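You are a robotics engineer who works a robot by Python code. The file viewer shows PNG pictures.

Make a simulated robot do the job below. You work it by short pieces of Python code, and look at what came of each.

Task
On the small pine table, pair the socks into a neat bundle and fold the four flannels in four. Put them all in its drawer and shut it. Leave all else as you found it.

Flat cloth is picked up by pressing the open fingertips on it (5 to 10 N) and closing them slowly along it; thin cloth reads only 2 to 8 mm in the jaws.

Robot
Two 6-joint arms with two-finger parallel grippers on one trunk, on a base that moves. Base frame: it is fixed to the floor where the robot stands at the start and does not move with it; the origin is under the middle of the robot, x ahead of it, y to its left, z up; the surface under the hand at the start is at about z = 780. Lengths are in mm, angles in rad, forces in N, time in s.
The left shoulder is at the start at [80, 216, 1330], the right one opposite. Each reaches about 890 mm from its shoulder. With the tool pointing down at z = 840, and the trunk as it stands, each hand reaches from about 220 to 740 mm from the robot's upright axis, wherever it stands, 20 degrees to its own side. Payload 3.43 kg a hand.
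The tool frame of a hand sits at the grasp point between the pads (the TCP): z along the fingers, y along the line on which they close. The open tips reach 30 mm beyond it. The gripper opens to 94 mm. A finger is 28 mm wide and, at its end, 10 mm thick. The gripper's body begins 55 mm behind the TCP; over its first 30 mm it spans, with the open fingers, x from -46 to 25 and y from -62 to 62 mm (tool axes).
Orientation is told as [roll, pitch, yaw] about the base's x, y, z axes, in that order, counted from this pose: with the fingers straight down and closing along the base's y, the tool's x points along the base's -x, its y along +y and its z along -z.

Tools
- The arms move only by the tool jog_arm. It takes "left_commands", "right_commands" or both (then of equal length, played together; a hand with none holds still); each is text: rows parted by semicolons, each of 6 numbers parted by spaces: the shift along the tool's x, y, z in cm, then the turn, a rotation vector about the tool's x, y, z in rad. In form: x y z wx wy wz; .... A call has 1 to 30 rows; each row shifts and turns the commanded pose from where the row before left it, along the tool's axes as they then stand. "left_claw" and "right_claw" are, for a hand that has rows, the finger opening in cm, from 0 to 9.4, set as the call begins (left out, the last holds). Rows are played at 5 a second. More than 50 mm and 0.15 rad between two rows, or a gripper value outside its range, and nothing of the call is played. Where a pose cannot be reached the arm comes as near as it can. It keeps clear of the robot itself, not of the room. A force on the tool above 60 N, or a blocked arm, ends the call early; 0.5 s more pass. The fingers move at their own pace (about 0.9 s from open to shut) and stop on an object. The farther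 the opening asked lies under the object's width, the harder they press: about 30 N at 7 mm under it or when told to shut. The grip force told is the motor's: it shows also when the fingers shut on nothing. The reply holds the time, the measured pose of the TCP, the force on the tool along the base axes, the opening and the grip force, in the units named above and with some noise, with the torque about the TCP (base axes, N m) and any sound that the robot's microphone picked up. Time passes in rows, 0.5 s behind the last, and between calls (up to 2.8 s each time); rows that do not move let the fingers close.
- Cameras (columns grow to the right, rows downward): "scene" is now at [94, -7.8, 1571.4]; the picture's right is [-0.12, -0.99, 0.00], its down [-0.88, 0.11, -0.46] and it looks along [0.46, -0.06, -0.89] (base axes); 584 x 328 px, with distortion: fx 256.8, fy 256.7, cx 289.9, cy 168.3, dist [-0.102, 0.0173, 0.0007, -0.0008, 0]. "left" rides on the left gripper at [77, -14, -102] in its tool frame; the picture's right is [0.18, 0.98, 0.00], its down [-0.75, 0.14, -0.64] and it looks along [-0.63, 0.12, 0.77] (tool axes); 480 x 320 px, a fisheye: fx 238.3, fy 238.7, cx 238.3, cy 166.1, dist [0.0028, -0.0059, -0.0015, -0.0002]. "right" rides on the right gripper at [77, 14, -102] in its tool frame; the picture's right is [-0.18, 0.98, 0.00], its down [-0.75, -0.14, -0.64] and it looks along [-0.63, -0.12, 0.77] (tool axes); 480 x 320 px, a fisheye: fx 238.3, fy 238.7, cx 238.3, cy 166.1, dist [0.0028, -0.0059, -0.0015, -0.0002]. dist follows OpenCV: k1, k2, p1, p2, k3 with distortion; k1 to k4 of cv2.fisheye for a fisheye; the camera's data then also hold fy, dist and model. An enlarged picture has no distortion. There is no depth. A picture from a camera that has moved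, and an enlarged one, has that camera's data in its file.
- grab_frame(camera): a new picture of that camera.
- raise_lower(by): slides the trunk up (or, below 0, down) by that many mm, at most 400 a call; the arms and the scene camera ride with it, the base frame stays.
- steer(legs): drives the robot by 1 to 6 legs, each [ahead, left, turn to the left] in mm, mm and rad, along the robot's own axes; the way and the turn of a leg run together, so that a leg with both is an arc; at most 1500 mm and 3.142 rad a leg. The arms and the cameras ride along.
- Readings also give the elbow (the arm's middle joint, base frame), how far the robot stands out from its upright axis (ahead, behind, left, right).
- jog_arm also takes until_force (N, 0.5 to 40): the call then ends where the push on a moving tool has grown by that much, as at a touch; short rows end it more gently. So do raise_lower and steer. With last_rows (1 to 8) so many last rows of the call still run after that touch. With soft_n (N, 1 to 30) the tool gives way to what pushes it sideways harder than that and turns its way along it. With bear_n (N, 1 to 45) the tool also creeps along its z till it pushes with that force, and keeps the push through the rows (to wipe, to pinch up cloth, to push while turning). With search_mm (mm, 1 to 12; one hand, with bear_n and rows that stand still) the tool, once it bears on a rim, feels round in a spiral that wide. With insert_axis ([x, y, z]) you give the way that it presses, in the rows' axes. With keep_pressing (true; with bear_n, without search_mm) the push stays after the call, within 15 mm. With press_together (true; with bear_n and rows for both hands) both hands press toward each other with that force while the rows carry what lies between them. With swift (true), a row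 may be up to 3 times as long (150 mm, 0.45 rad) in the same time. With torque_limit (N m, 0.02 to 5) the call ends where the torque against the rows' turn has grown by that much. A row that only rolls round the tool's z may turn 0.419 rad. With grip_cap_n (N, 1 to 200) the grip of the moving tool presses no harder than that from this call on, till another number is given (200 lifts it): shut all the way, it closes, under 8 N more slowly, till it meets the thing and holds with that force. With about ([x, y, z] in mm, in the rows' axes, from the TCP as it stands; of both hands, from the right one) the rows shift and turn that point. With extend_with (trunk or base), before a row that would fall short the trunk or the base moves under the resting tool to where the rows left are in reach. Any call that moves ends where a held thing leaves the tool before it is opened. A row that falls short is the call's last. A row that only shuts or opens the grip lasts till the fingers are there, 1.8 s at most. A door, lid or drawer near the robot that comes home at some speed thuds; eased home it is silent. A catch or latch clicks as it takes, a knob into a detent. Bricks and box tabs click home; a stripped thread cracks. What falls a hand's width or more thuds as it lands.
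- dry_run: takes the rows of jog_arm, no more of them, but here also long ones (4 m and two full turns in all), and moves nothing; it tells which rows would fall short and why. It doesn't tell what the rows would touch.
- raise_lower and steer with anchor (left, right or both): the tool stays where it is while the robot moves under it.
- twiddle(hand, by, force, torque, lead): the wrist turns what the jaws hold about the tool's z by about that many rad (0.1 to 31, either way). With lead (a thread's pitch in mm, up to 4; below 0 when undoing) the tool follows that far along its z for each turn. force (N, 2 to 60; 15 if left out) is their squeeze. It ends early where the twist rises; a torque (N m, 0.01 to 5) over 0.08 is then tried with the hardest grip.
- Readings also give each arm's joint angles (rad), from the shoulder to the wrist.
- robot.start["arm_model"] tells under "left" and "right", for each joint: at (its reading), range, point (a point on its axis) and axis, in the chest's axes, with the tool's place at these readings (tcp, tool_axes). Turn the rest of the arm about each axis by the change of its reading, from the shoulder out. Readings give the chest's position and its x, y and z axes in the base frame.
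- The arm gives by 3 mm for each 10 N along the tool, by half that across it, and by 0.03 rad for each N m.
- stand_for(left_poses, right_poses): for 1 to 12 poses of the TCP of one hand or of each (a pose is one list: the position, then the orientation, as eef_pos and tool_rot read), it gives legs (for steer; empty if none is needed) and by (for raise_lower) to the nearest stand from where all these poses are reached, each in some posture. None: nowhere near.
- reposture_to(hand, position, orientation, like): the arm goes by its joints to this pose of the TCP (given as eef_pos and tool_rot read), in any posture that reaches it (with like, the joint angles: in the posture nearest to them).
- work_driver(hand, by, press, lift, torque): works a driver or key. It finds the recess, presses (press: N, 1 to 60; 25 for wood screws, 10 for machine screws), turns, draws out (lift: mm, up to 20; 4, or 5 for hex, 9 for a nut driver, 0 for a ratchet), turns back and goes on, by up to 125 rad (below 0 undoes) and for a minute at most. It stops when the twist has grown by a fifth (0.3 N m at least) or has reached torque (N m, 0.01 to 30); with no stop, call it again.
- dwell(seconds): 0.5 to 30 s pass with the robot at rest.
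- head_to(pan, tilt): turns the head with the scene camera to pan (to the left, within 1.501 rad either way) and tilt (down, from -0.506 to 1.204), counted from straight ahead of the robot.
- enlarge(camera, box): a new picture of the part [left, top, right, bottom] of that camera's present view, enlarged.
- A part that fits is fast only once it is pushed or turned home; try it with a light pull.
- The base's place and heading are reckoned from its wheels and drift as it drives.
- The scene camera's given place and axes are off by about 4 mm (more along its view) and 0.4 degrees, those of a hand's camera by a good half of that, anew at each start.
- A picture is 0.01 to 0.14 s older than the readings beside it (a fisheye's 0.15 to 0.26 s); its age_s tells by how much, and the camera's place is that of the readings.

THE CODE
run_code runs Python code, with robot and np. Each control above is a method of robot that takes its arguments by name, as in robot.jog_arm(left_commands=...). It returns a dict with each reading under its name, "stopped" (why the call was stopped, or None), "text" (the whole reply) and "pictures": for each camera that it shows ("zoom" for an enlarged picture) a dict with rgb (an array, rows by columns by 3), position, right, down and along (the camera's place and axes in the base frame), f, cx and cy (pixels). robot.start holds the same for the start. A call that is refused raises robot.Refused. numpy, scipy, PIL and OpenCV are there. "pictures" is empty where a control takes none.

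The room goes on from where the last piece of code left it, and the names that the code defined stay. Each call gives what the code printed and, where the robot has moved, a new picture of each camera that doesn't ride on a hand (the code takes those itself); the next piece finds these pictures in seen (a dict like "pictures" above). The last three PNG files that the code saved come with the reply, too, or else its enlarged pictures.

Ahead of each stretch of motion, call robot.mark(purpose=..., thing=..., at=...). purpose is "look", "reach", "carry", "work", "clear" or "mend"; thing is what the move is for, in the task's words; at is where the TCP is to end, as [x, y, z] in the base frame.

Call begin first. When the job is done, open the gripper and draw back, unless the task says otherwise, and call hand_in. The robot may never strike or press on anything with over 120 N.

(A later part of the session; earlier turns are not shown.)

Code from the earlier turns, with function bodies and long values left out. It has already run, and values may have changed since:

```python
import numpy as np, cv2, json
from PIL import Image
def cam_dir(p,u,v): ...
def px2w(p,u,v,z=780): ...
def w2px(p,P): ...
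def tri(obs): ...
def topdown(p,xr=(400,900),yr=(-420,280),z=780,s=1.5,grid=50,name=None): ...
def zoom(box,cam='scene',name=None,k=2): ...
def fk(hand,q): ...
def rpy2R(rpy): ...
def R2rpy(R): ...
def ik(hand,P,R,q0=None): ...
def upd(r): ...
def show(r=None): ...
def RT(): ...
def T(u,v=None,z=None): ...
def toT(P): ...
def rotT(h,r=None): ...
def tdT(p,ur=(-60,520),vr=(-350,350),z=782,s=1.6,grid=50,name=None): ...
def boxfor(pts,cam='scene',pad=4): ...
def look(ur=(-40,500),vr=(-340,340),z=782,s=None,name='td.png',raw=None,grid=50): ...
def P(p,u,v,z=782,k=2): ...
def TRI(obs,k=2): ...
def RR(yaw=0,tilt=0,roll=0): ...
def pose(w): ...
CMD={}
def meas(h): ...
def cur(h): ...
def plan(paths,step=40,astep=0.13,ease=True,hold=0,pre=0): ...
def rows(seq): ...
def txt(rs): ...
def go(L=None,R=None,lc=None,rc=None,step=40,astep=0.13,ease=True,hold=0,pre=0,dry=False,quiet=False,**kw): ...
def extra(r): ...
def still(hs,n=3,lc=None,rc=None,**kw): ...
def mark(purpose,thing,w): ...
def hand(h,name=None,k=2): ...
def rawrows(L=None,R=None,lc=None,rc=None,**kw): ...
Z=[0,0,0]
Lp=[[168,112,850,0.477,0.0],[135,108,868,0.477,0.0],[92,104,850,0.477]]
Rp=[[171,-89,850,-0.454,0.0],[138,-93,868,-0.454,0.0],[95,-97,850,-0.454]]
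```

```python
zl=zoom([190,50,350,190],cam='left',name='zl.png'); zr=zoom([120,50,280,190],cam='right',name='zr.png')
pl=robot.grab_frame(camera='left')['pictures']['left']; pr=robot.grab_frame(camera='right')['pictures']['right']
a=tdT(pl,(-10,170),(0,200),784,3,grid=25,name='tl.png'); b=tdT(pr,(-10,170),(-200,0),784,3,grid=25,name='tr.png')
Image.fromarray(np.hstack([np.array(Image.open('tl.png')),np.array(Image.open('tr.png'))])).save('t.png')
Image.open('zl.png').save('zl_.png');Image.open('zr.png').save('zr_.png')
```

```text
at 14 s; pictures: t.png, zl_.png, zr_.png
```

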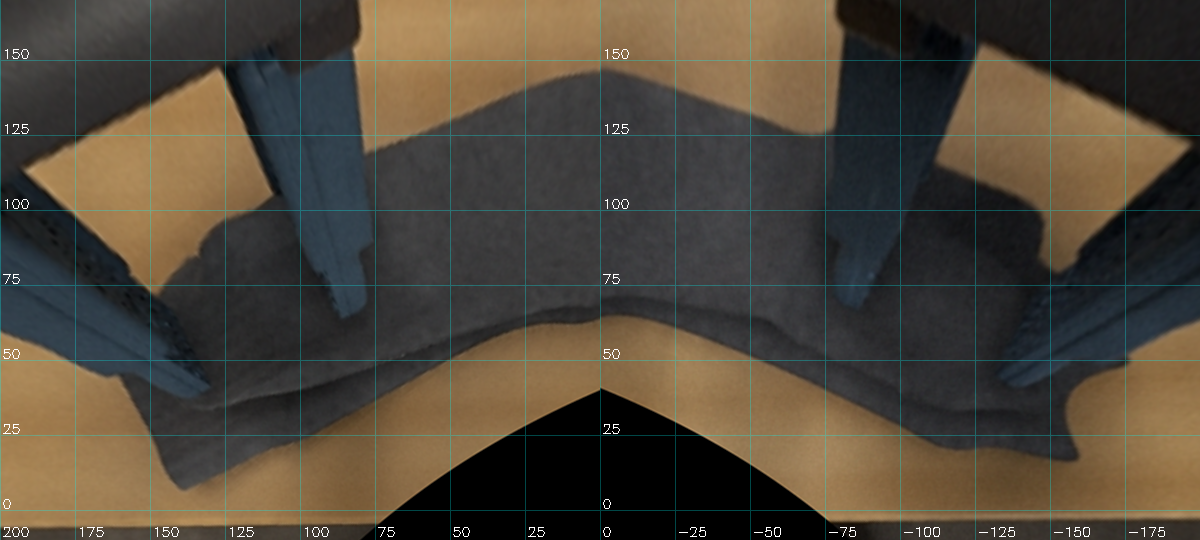

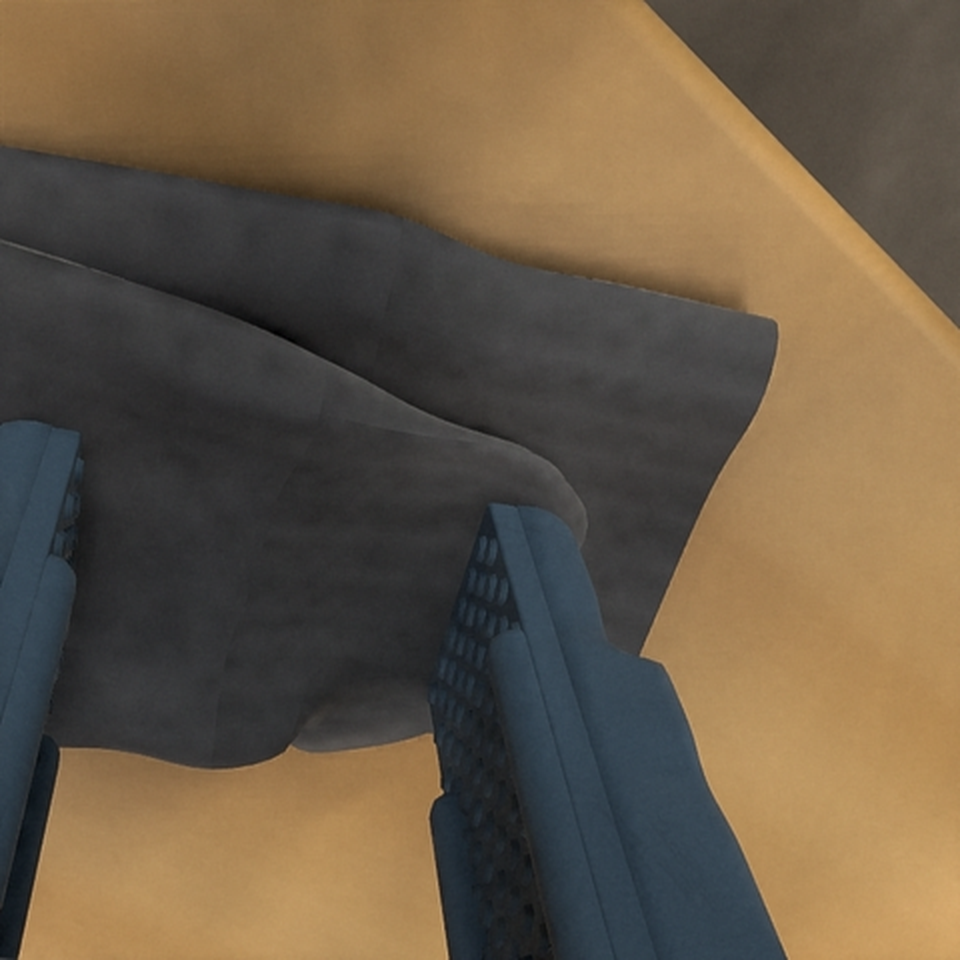

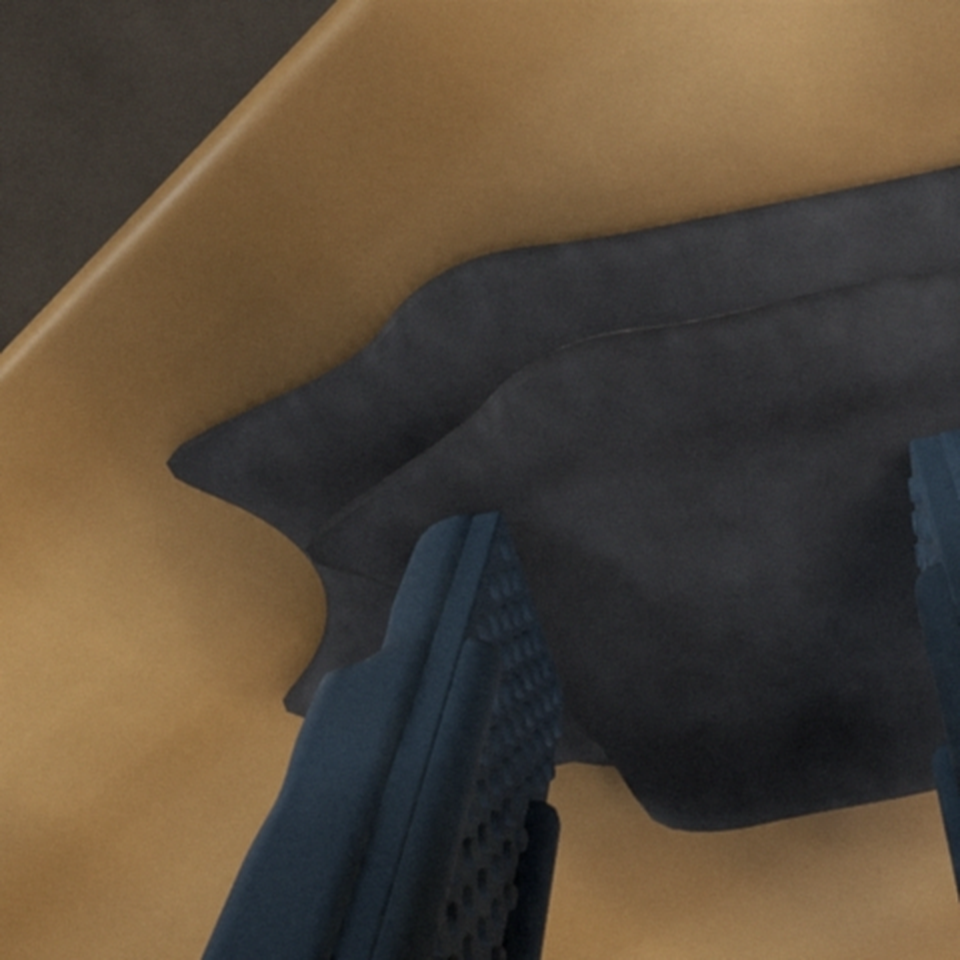

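```python
def tip(u,v,z,yaw=0,tilt=0,roll=0):
    R=RR(yaw,tilt,roll); return (np.array([u,v,z],float)-30*R[:,2],R)
def tipnow(h):
    p,R=meas(h); return (p+30*R[:,2]).round(1)
def mk(purpose,thing,w): mark(purpose,thing,pose(w)[0])
Rp=[[68,-118,838,-0.42,0.05],[130,-290,865,-0.1,0.2]]
Lp=[[60,115,817.5,0.477],[58,115,815.5,0.477]]
mk('clear','socks',Rp[-1])
go(Lp,Rp,step=45)
mk('reach','socks',[62,105,814])
still(['left'],n=4,bear_n=8)
r=rawrows(L=[[0,-5,0],[0,-6,0],[0,-4,0],Z,Z,Z],lc=0,bear_n=8)
hand('left');look((0,300),(-220,220))
```

```text
t 16.0 stopped None
  left uvz [ 57.7 115.4 815.6] rot [ 0.002 -0.002  0.477] F [-0.7, 1.7, 3.7] open 45.7 gf 0.1
  right uvz [ 130.3 -290.4  864.6] rot [ 0.002 -0.195 -0.098] F [-1.1, 1.1, 3.2] open 46.1 gf 0.0
  chest [153.1, -36.2, 1329.9] base [156.2, -35.2, -0.118]
  >> left joints allow a turn about the tool's z of: [3.665, -2.094]
  >> right joints allow a turn about the tool's z of: [2.967, -2.793]
t 16.9 stopped None
  left uvz [ 57.8 115.3 814.6] rot [ 0.002 -0.004  0.477] F [0.1, 2.5, 7.4] open 45.7 gf 0.0
  right uvz [ 129.9 -290.1  864.7] rot [ 0.    -0.197 -0.099] F [-0.9, 1.4, 3.4] open 46.1 gf 0.0
  chest [152.5, -36.3, 1329.9] base [156.2, -35.2, -0.118]
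  >> left joints allow a turn about the tool's z of: [3.665, -2.094]
t 18.3 stopped None
  left uvz [ 64.7 102.1 814.5] rot [-0.002 -0.002  0.477] F [-3.1, 0.6, 6.4] open 7.9 gf 9.9
  right uvz [ 129.9 -290.2  864.7] rot [ 0.    -0.197 -0.099] F [-1.0, 1.3, 3.5] open 46.1 gf 0.1
  chest [152.4, -36.4, 1329.9] base [156.2, -35.2, -0.118]
  >> left joints allow a turn about the tool's z of: [3.665, -2.094]
at 18 s; pictures: scene, left.png, td.png
```

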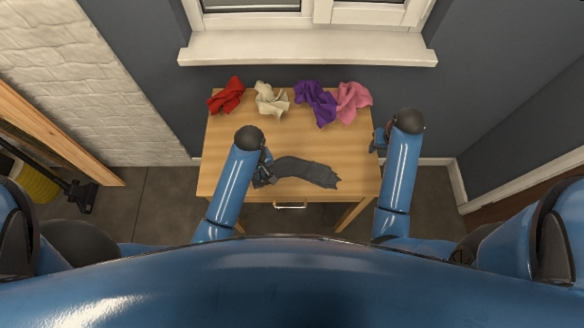

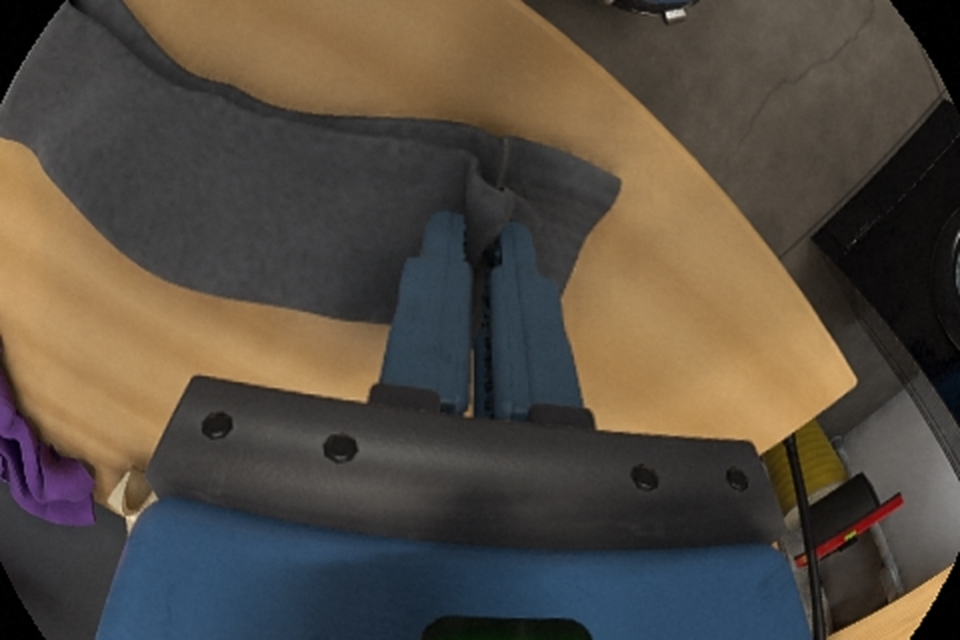

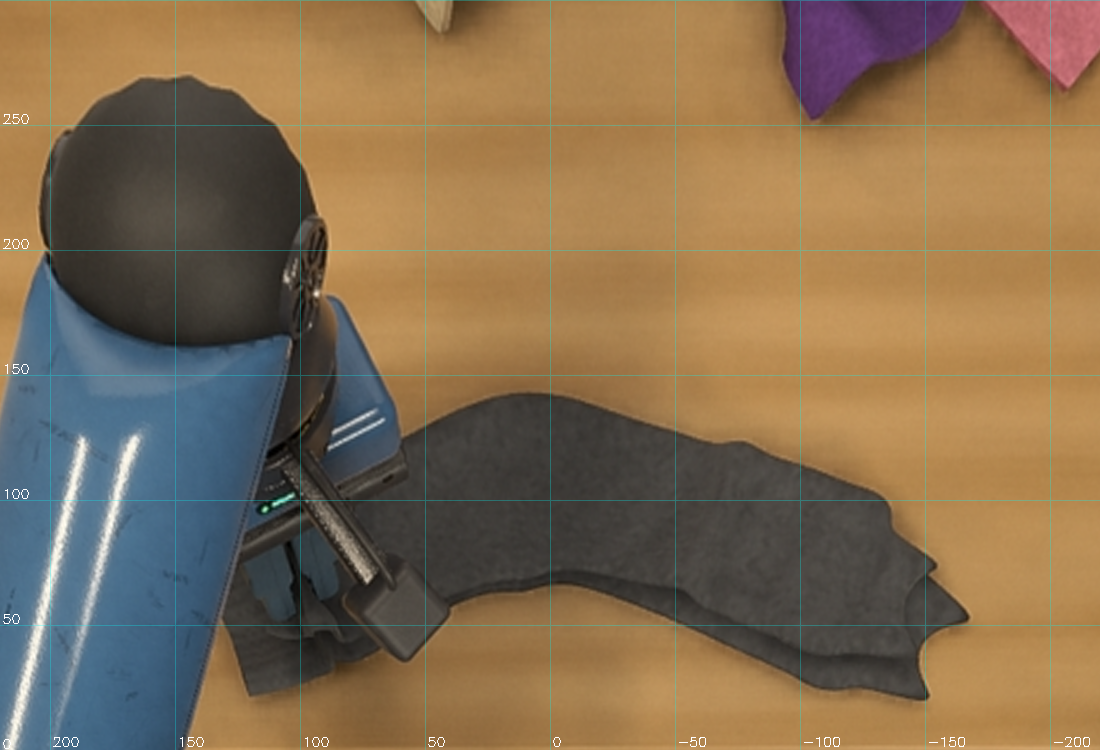

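```python
Lp=[tip(66,92,815,0.42,0.03),tip(67,58,850,0.25,0.12),tip(68,15,862,0.05,0.2,0.05)]
go(Lp,dry=True,step=25)
mk('work','socks',tip(68,-100,792,-0.4))
go(Lp,step=25)
hand('left');look((0,300),(-220,220),raw='raw.png')
```

```text
7 rows; every row is in reach
t 20.1 stopped None
  left uvz [ 62.4  12.8 888.7] rot [ 0.049 -0.202  0.052] F [-0.1, 1.7, 1.3] open 7.6 gf 9.8
  right uvz [ 130.2 -290.1  864.6] rot [ 0.    -0.197 -0.099] F [-0.9, 1.3, 4.0] open 46.1 gf 0.1
  chest [152.9, -36.3, 1329.9] base [156.2, -35.2, -0.118]
  >> left joints allow a turn about the tool's z of: [3.491, -2.269]
at 20 s; pictures: scene, left.png, raw.png, td.png
```

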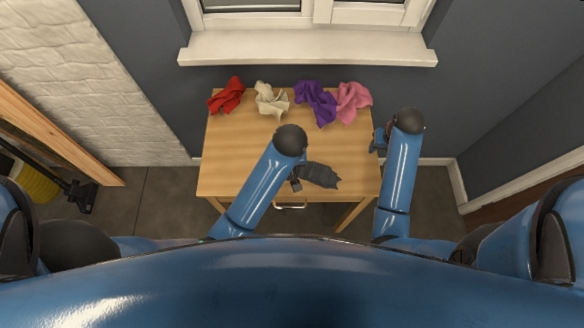

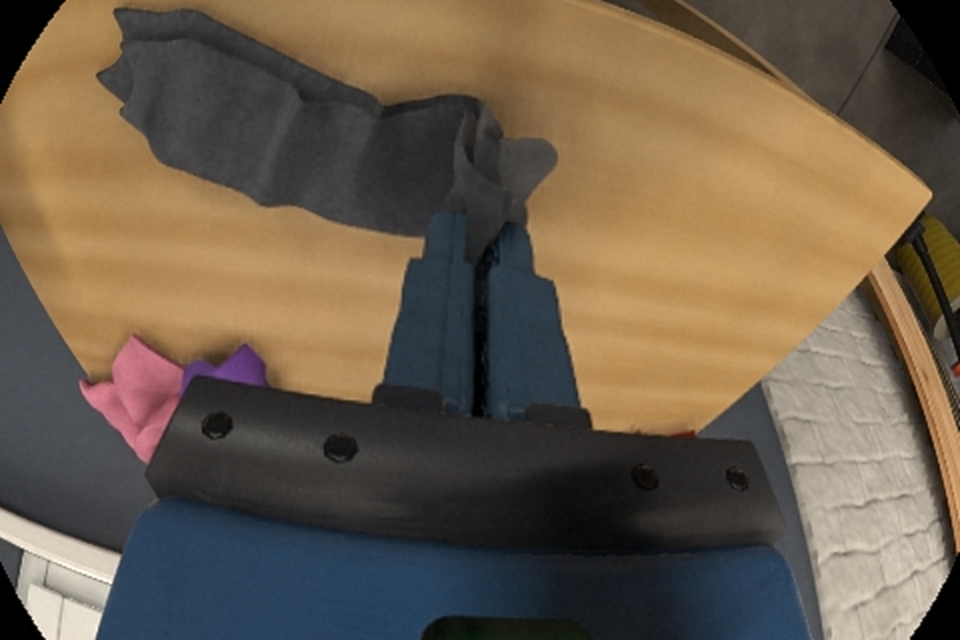

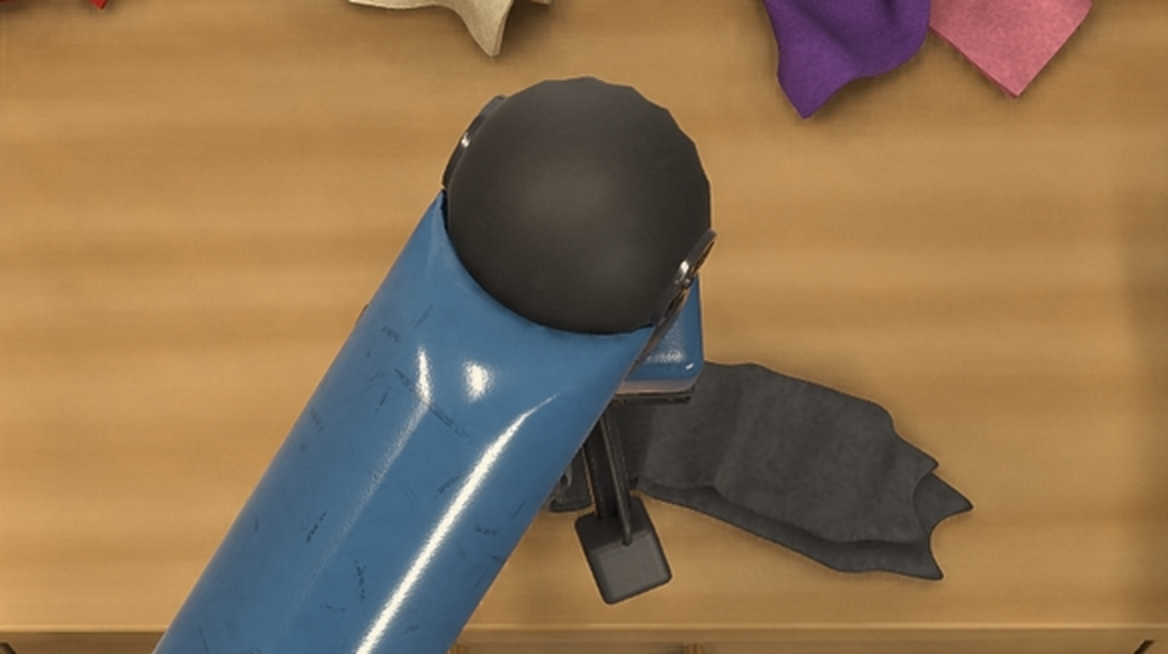

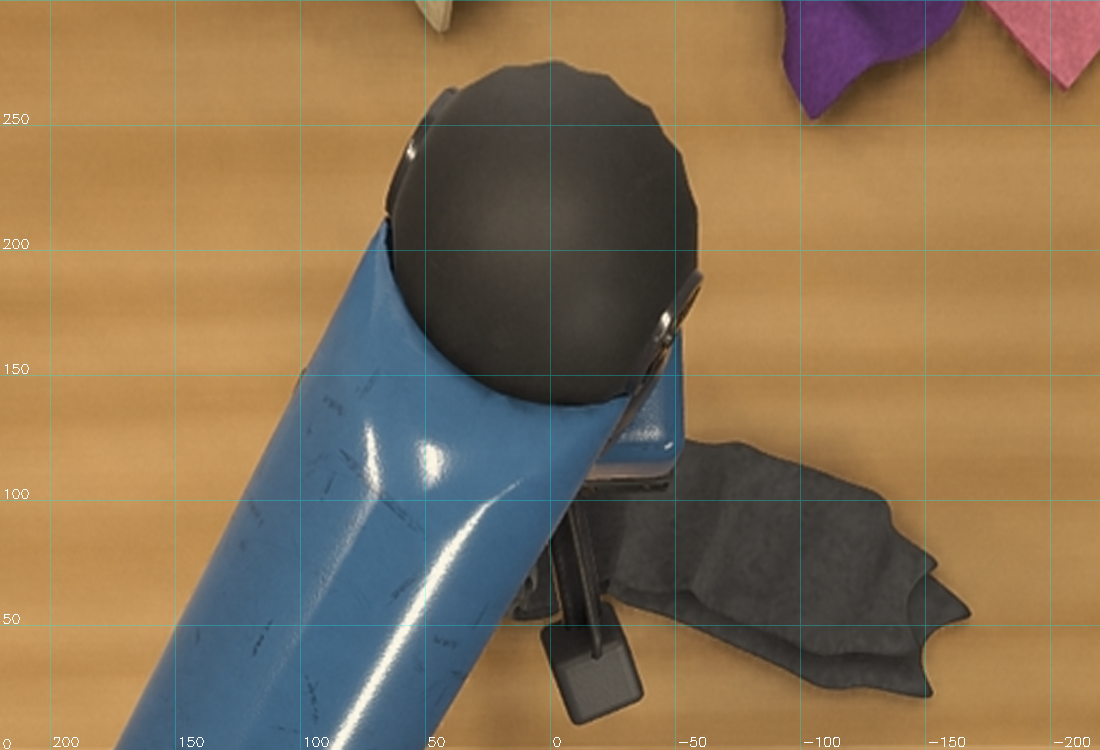

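```python
Lp=[tip(69,-35,858,-0.15,0.18,0.15),tip(68,-80,830,-0.32,0.1,0.28),tip(66,-102,795,-0.40,0.05,0.35)]
go(Lp,dry=True,step=25)
go(Lp,step=25)
hand('left');hand('right');look((0,300),(-220,220))
```

```text
8 rows; every row is in reach
t 22.2 stopped None
  left uvz [  61.3 -111.2  821. ] rot [ 0.351 -0.049 -0.398] F [-0.1, 2.7, 4.7] open 7.9 gf 9.7
  right uvz [ 130.  -290.1  864.8] rot [ 0.    -0.197 -0.099] F [-0.9, 1.4, 4.1] open 46.1 gf 0.0
  chest [152.5, -36.2, 1330.0] base [156.2, -35.2, -0.118]
  >> left joints allow a turn about the tool's z of: [3.491, -2.443]
at 22 s; pictures: scene, left.png, right.png, td.png
```

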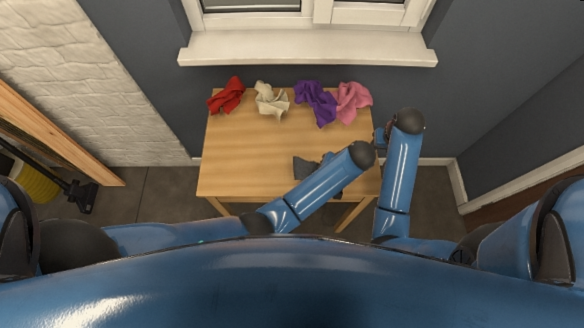

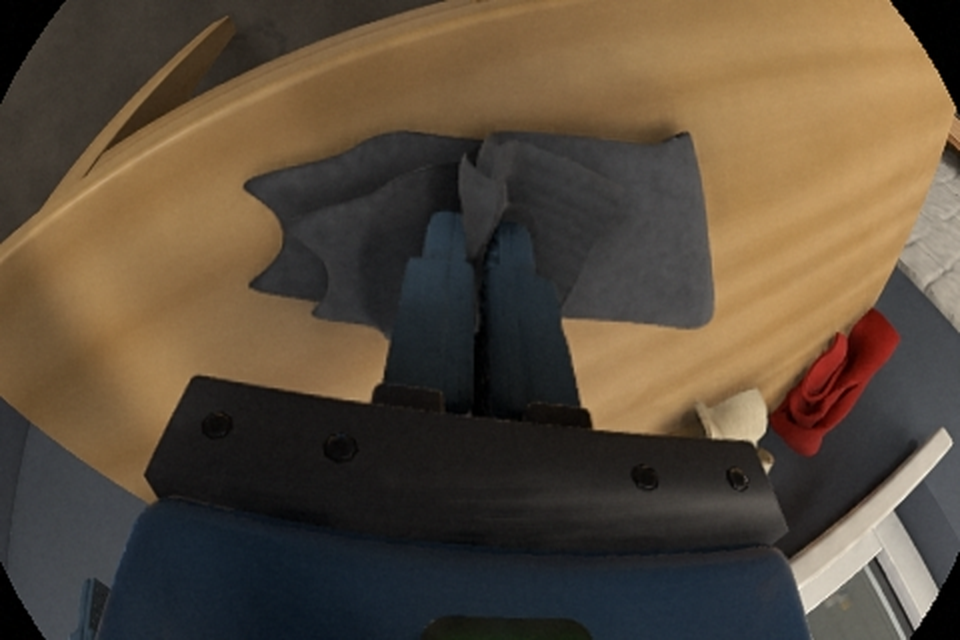

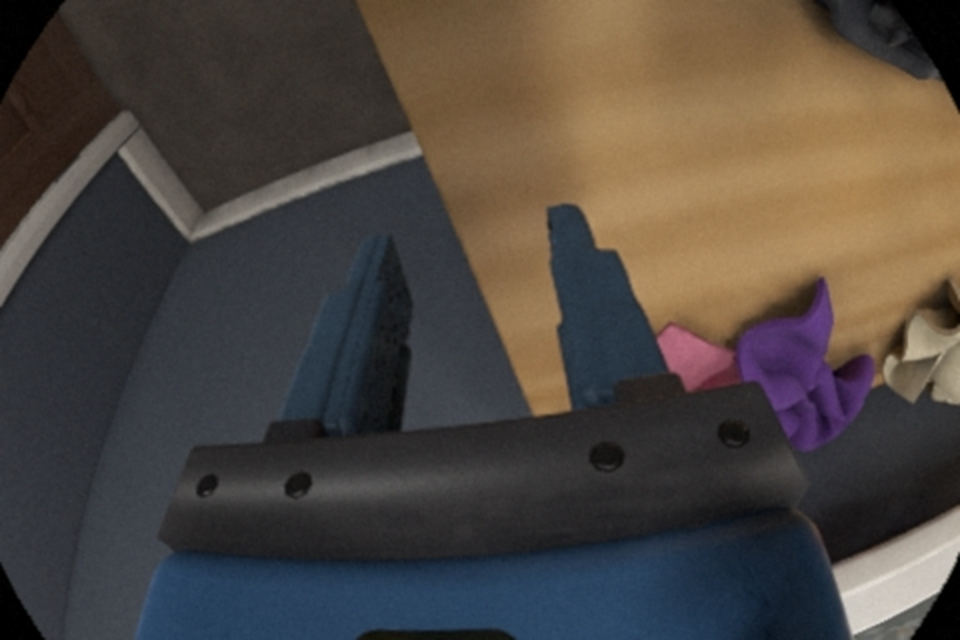

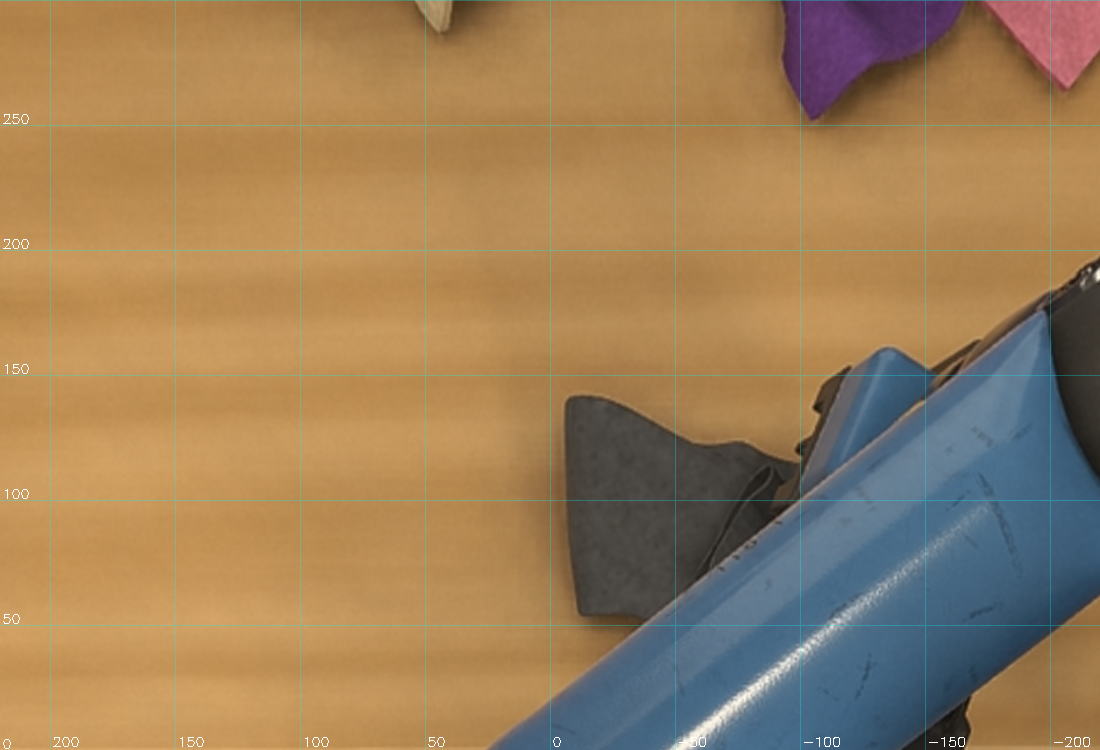

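```python
mk('clear','socks',tip(58,-126,820,-0.4))
go([tip(62,-112,797,-0.40,0.05,0.35),tip(55,-128,803,-0.40,0.05,0.35)],lc=22,step=10,pre=1,quiet=True)
Lp=[tip(58,-128,828,-0.35,0.08,0.25),tip(85,-70,838,-0.2,0.08,0.0),tip(97,-22,815,-0.05,0.0,-0.18)]
mk('reach','socks',tip(97,-22,786,-0.05,0.0,-0.18))
go(Lp,step=40)
pl=hand('left');hand('right');look((0,200),(-220,60))
```

```text
t 26.0 stopped None
  left uvz [ 97.3 -17.1 844.3] rot [-0.18   0.002 -0.051] F [-0.5, 1.4, 1.1] open 22.0 gf 0.0
  right uvz [ 130.2 -290.3  864.5] rot [ 0.002 -0.197 -0.099] F [-1.2, 1.3, 4.1] open 46.1 gf 0.1
  chest [152.9, -36.6, 1329.9] base [156.2, -35.2, -0.118]
  >> left joints allow a turn about the tool's z of: [3.491, -2.443]
at 26 s; pictures: scene, left.png, right.png, td.png
```

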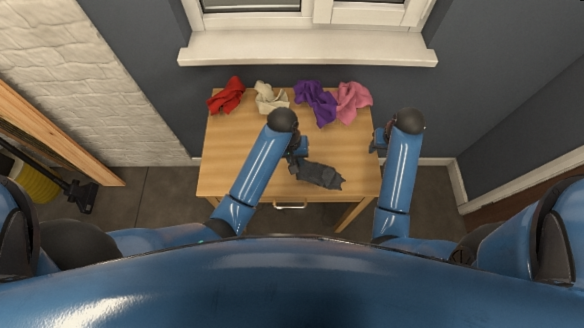

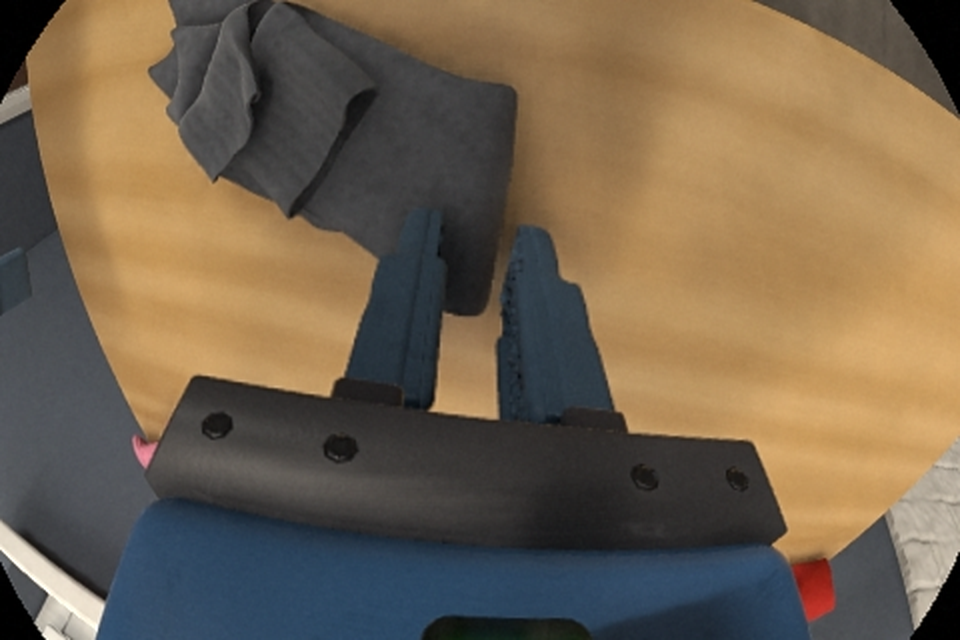

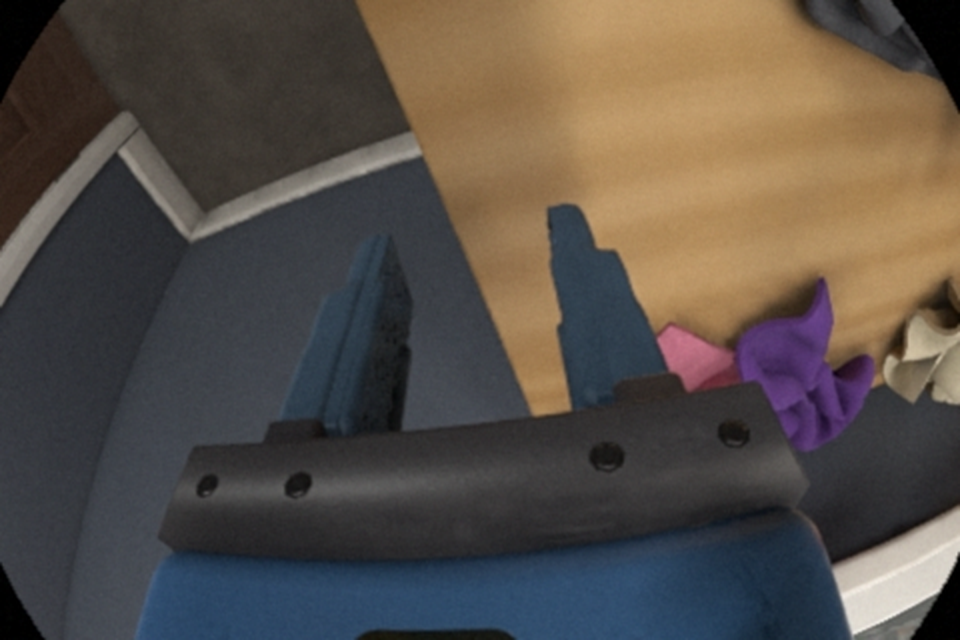

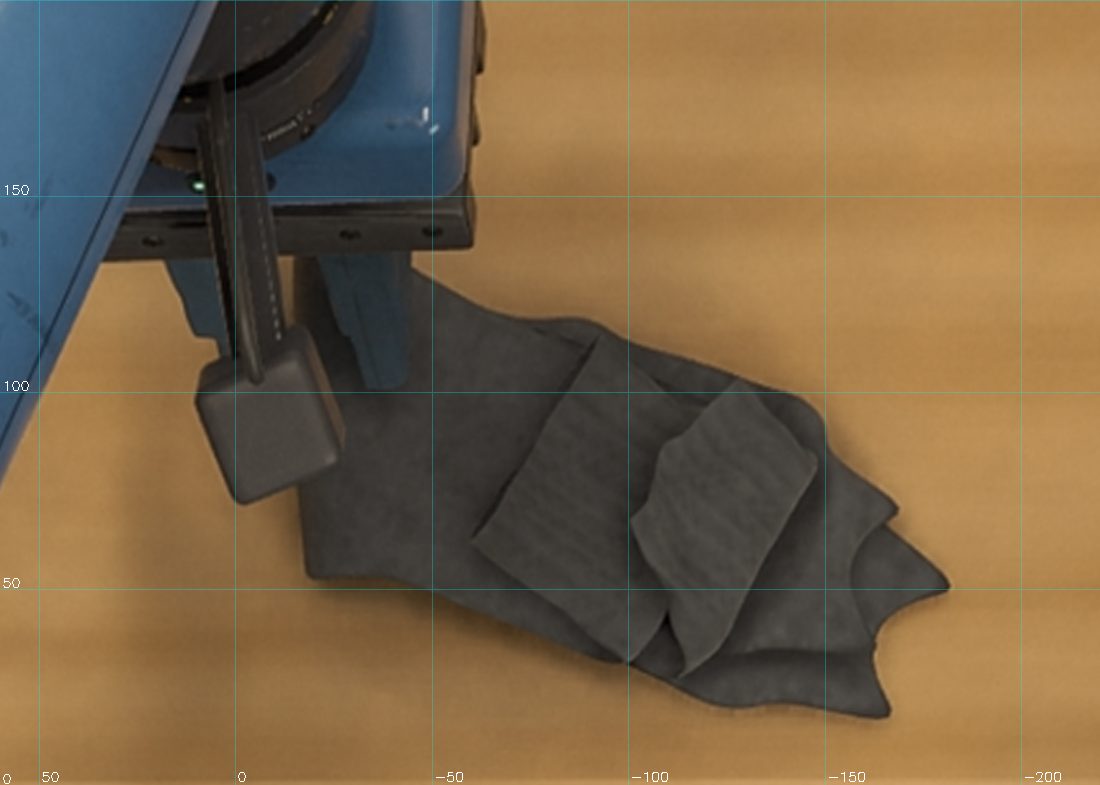

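```python
Lp=[tip(160,70,835,0,0.05,-0.08),tip(230,130,850,0,0.1,0),tip(245,140,850,0,0.1,0)]
Rp=[tip(125,-215,845,-0.1,0.15,0),tip(102,-60,828,-0.05,0.03,-0.12),tip(96,-31,797,-0.03,0,-0.16)]
go(Lp,Rp,dry=True)
mk('reach','socks',tip(96,-31,785,-0.03,0,-0.16))
go(Lp,Rp,rc=33,lc=40)
pl=hand('left');pr=hand('right');tdT(pr,(0,200),(-200,60),786,4,grid=25,name='t.png');
```

```text
9 rows; every row is in reach
t 28.3 stopped None
  left uvz [242.2 139.4 880.4] rot [ 0.002 -0.101 -0.003] F [0.2, 1.2, 2.5] open 40.0 gf 0.1
  right uvz [ 96.  -26.6 825.9] rot [-0.161  0.002 -0.033] F [-2.1, -1.4, -0.3] open 33.1 gf 0.1
  chest [152.7, -36.5, 1329.9] base [156.2, -35.2, -0.118]
  >> left joints allow a turn about the tool's z of: [3.142, -2.793]
  >> right joints allow a turn about the tool's z of: [2.443, -3.491]
at 28 s; pictures: scene, left.png, right.png, t.png
```

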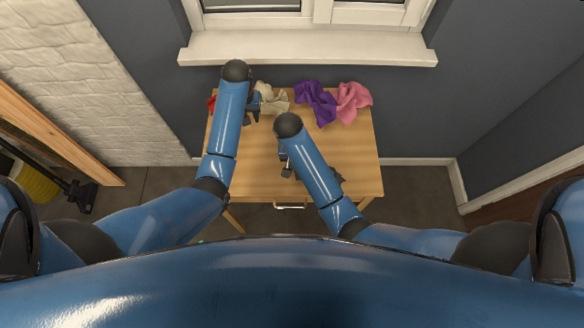

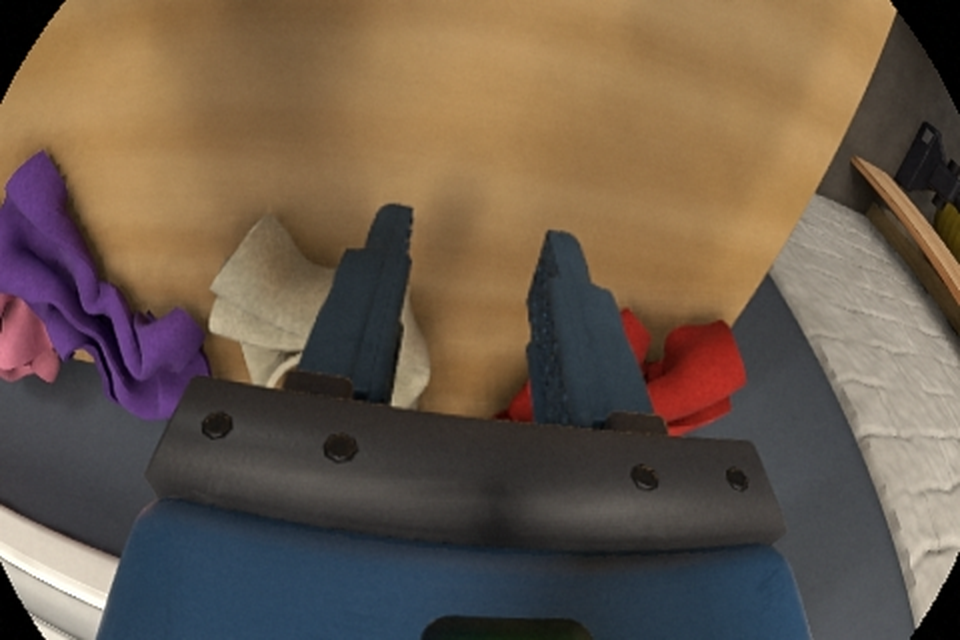

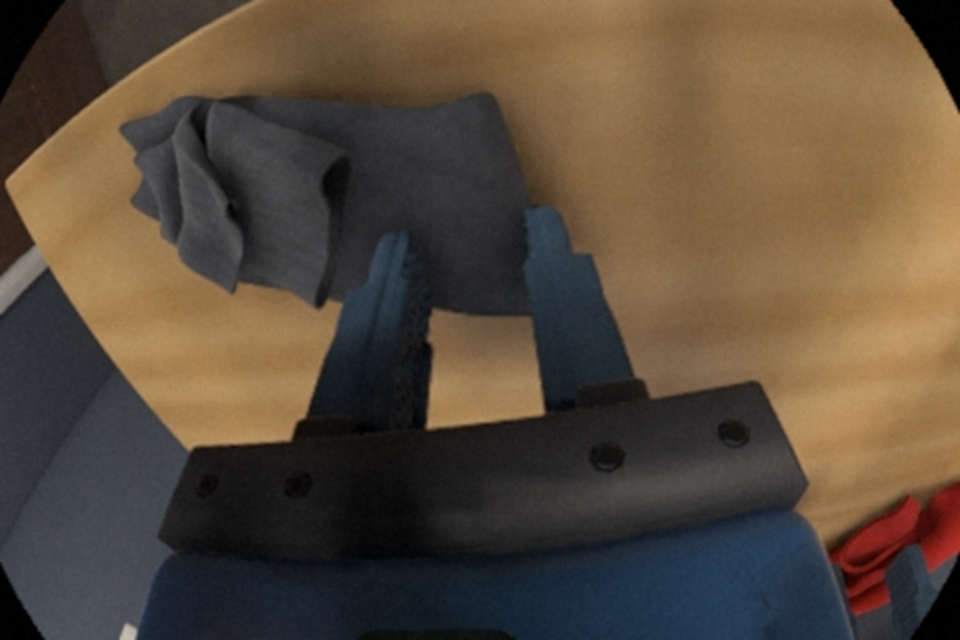

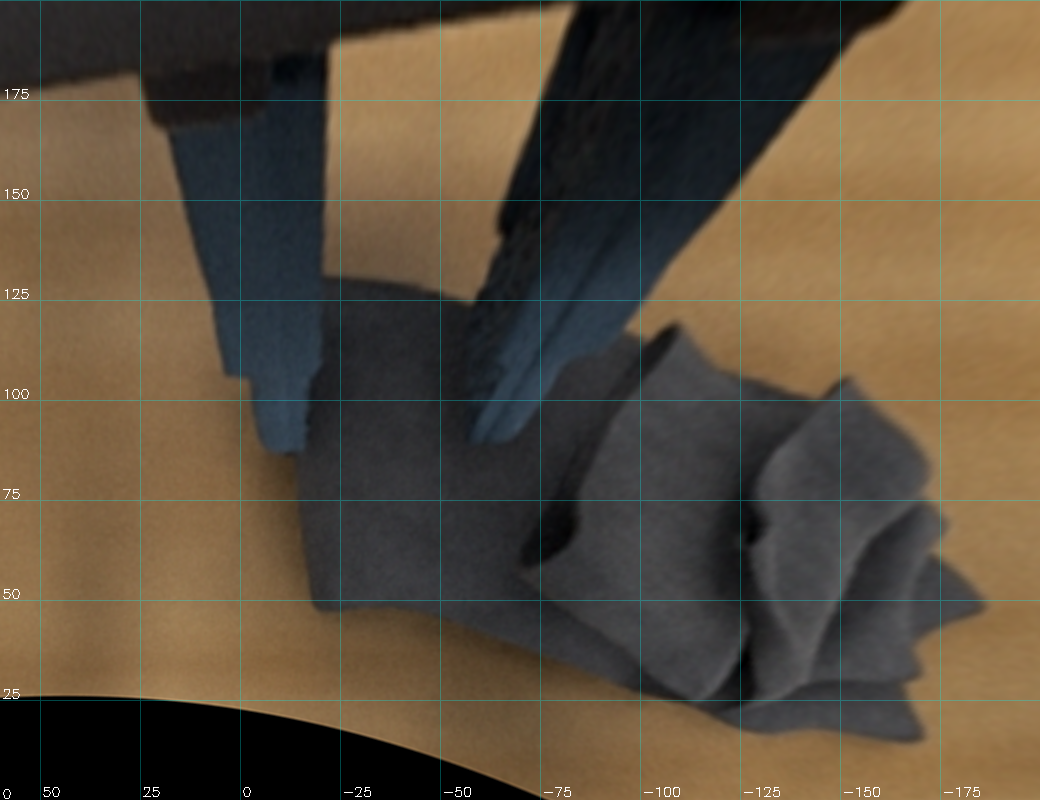

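```python
go(R=[tip(91,-27,793,-0.03,0,-0.16),tip(90,-27.5,787,-0.03,0,-0.16)],step=8,quiet=True)
still(['right'],n=5,bear_n=7)
print(tipnow('right'))
r=rawrows(R=[[0,-3,0],[0,-4,0],[0,-2,0],Z,Z,Z],rc=0,bear_n=7)
print(tipnow('right'))
pr=hand('right');zoom([150,40,330,180],cam='right',name='zr.png');hand('left');
```

```text
t 30.4 stopped None
  left uvz [241.7 139.7 880.1] rot [ 0.002 -0.103 -0.003] F [0.1, 1.3, 2.5] open 40.0 gf 0.1
  right uvz [ 90.4 -22.8 817.1] rot [-0.157 -0.004 -0.033] F [-0.3, 1.9, 7.0] open 33.1 gf 0.0
  chest [152.4, -36.0, 1329.9] base [156.2, -35.2, -0.118]
  >> right joints allow a turn about the tool's z of: [2.443, -3.491]
[ 90.3 -27.5 787.5]
t 31.8 stopped None
  left uvz [241.8 139.5 880.3] rot [ 0.002 -0.103 -0.003] F [0.2, 1.3, 2.4] open 40.0 gf 0.0
  right uvz [ 89.5 -32.6 817. ] rot [-0.162 -0.004 -0.033] F [-1.6, -0.3, 8.7] open 8.3 gf 13.3
  chest [152.3, -36.2, 1330.0] base [156.2, -35.2, -0.118]
  >> right joints allow a turn about the tool's z of: [2.443, -3.491]
[ 89.5 -37.4 787.4]
at 32 s; pictures: scene, right.png, zr.png, left.png
```

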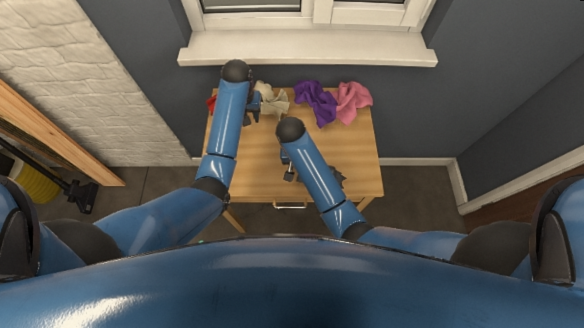

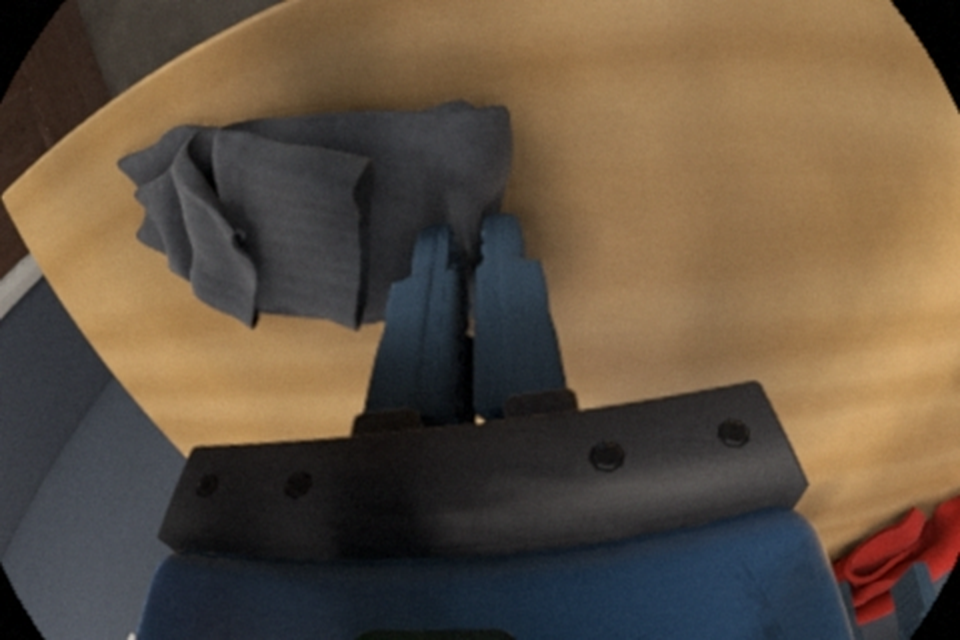

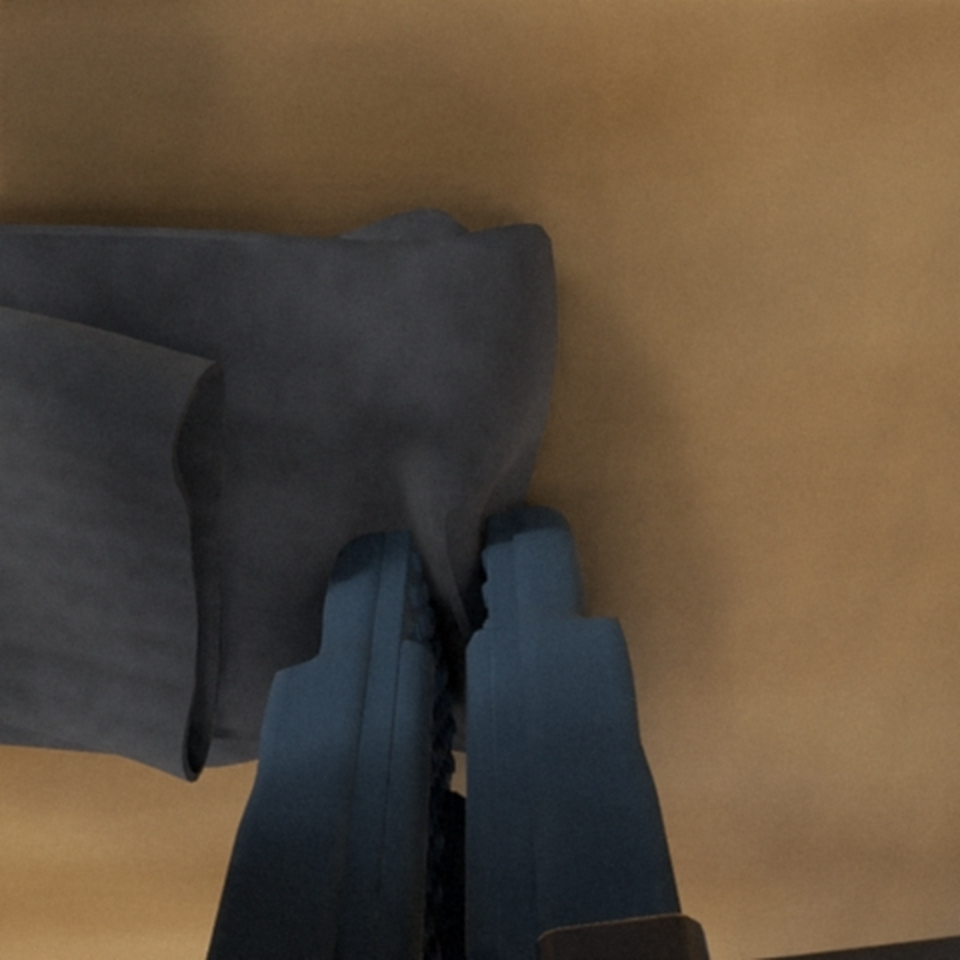

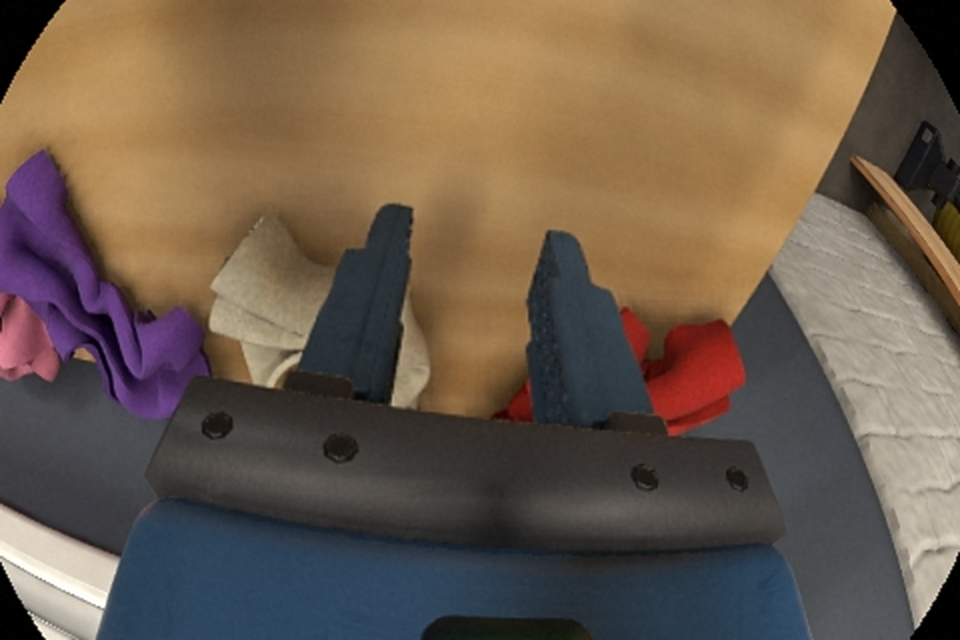

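```python
Rp=[tip(87,-44,815,-0.08,0.0,-0.08),tip(79,-72,845,-0.2,0.05,0.2),tip(68,-105,850,-0.35,0.05,0.5)]
mk('work','socks',tip(52,-152,806,-0.55,0,0.9))
go(R=Rp,dry=True,step=22)
go(R=Rp,step=22)
pr=hand('right');look((0,200),(-220,60));
```

```text
8 rows; every row is in reach
t 34.0 stopped None
  left uvz [242.3 139.6 879.9] rot [ 0.002 -0.101 -0.003] F [-0.4, 1.2, 2.2] open 40.0 gf 0.0
  right uvz [  62.  -117.9  873.9] rot [ 0.503 -0.049 -0.352] F [-2.2, -0.5, 1.4] open 7.2 gf 9.4
  chest [153.2, -36.1, 1329.9] base [156.2, -35.2, -0.118]
  >> right joints allow a turn about the tool's z of: [2.443, -3.491]
at 34 s; pictures: scene, right.png, td.png
```

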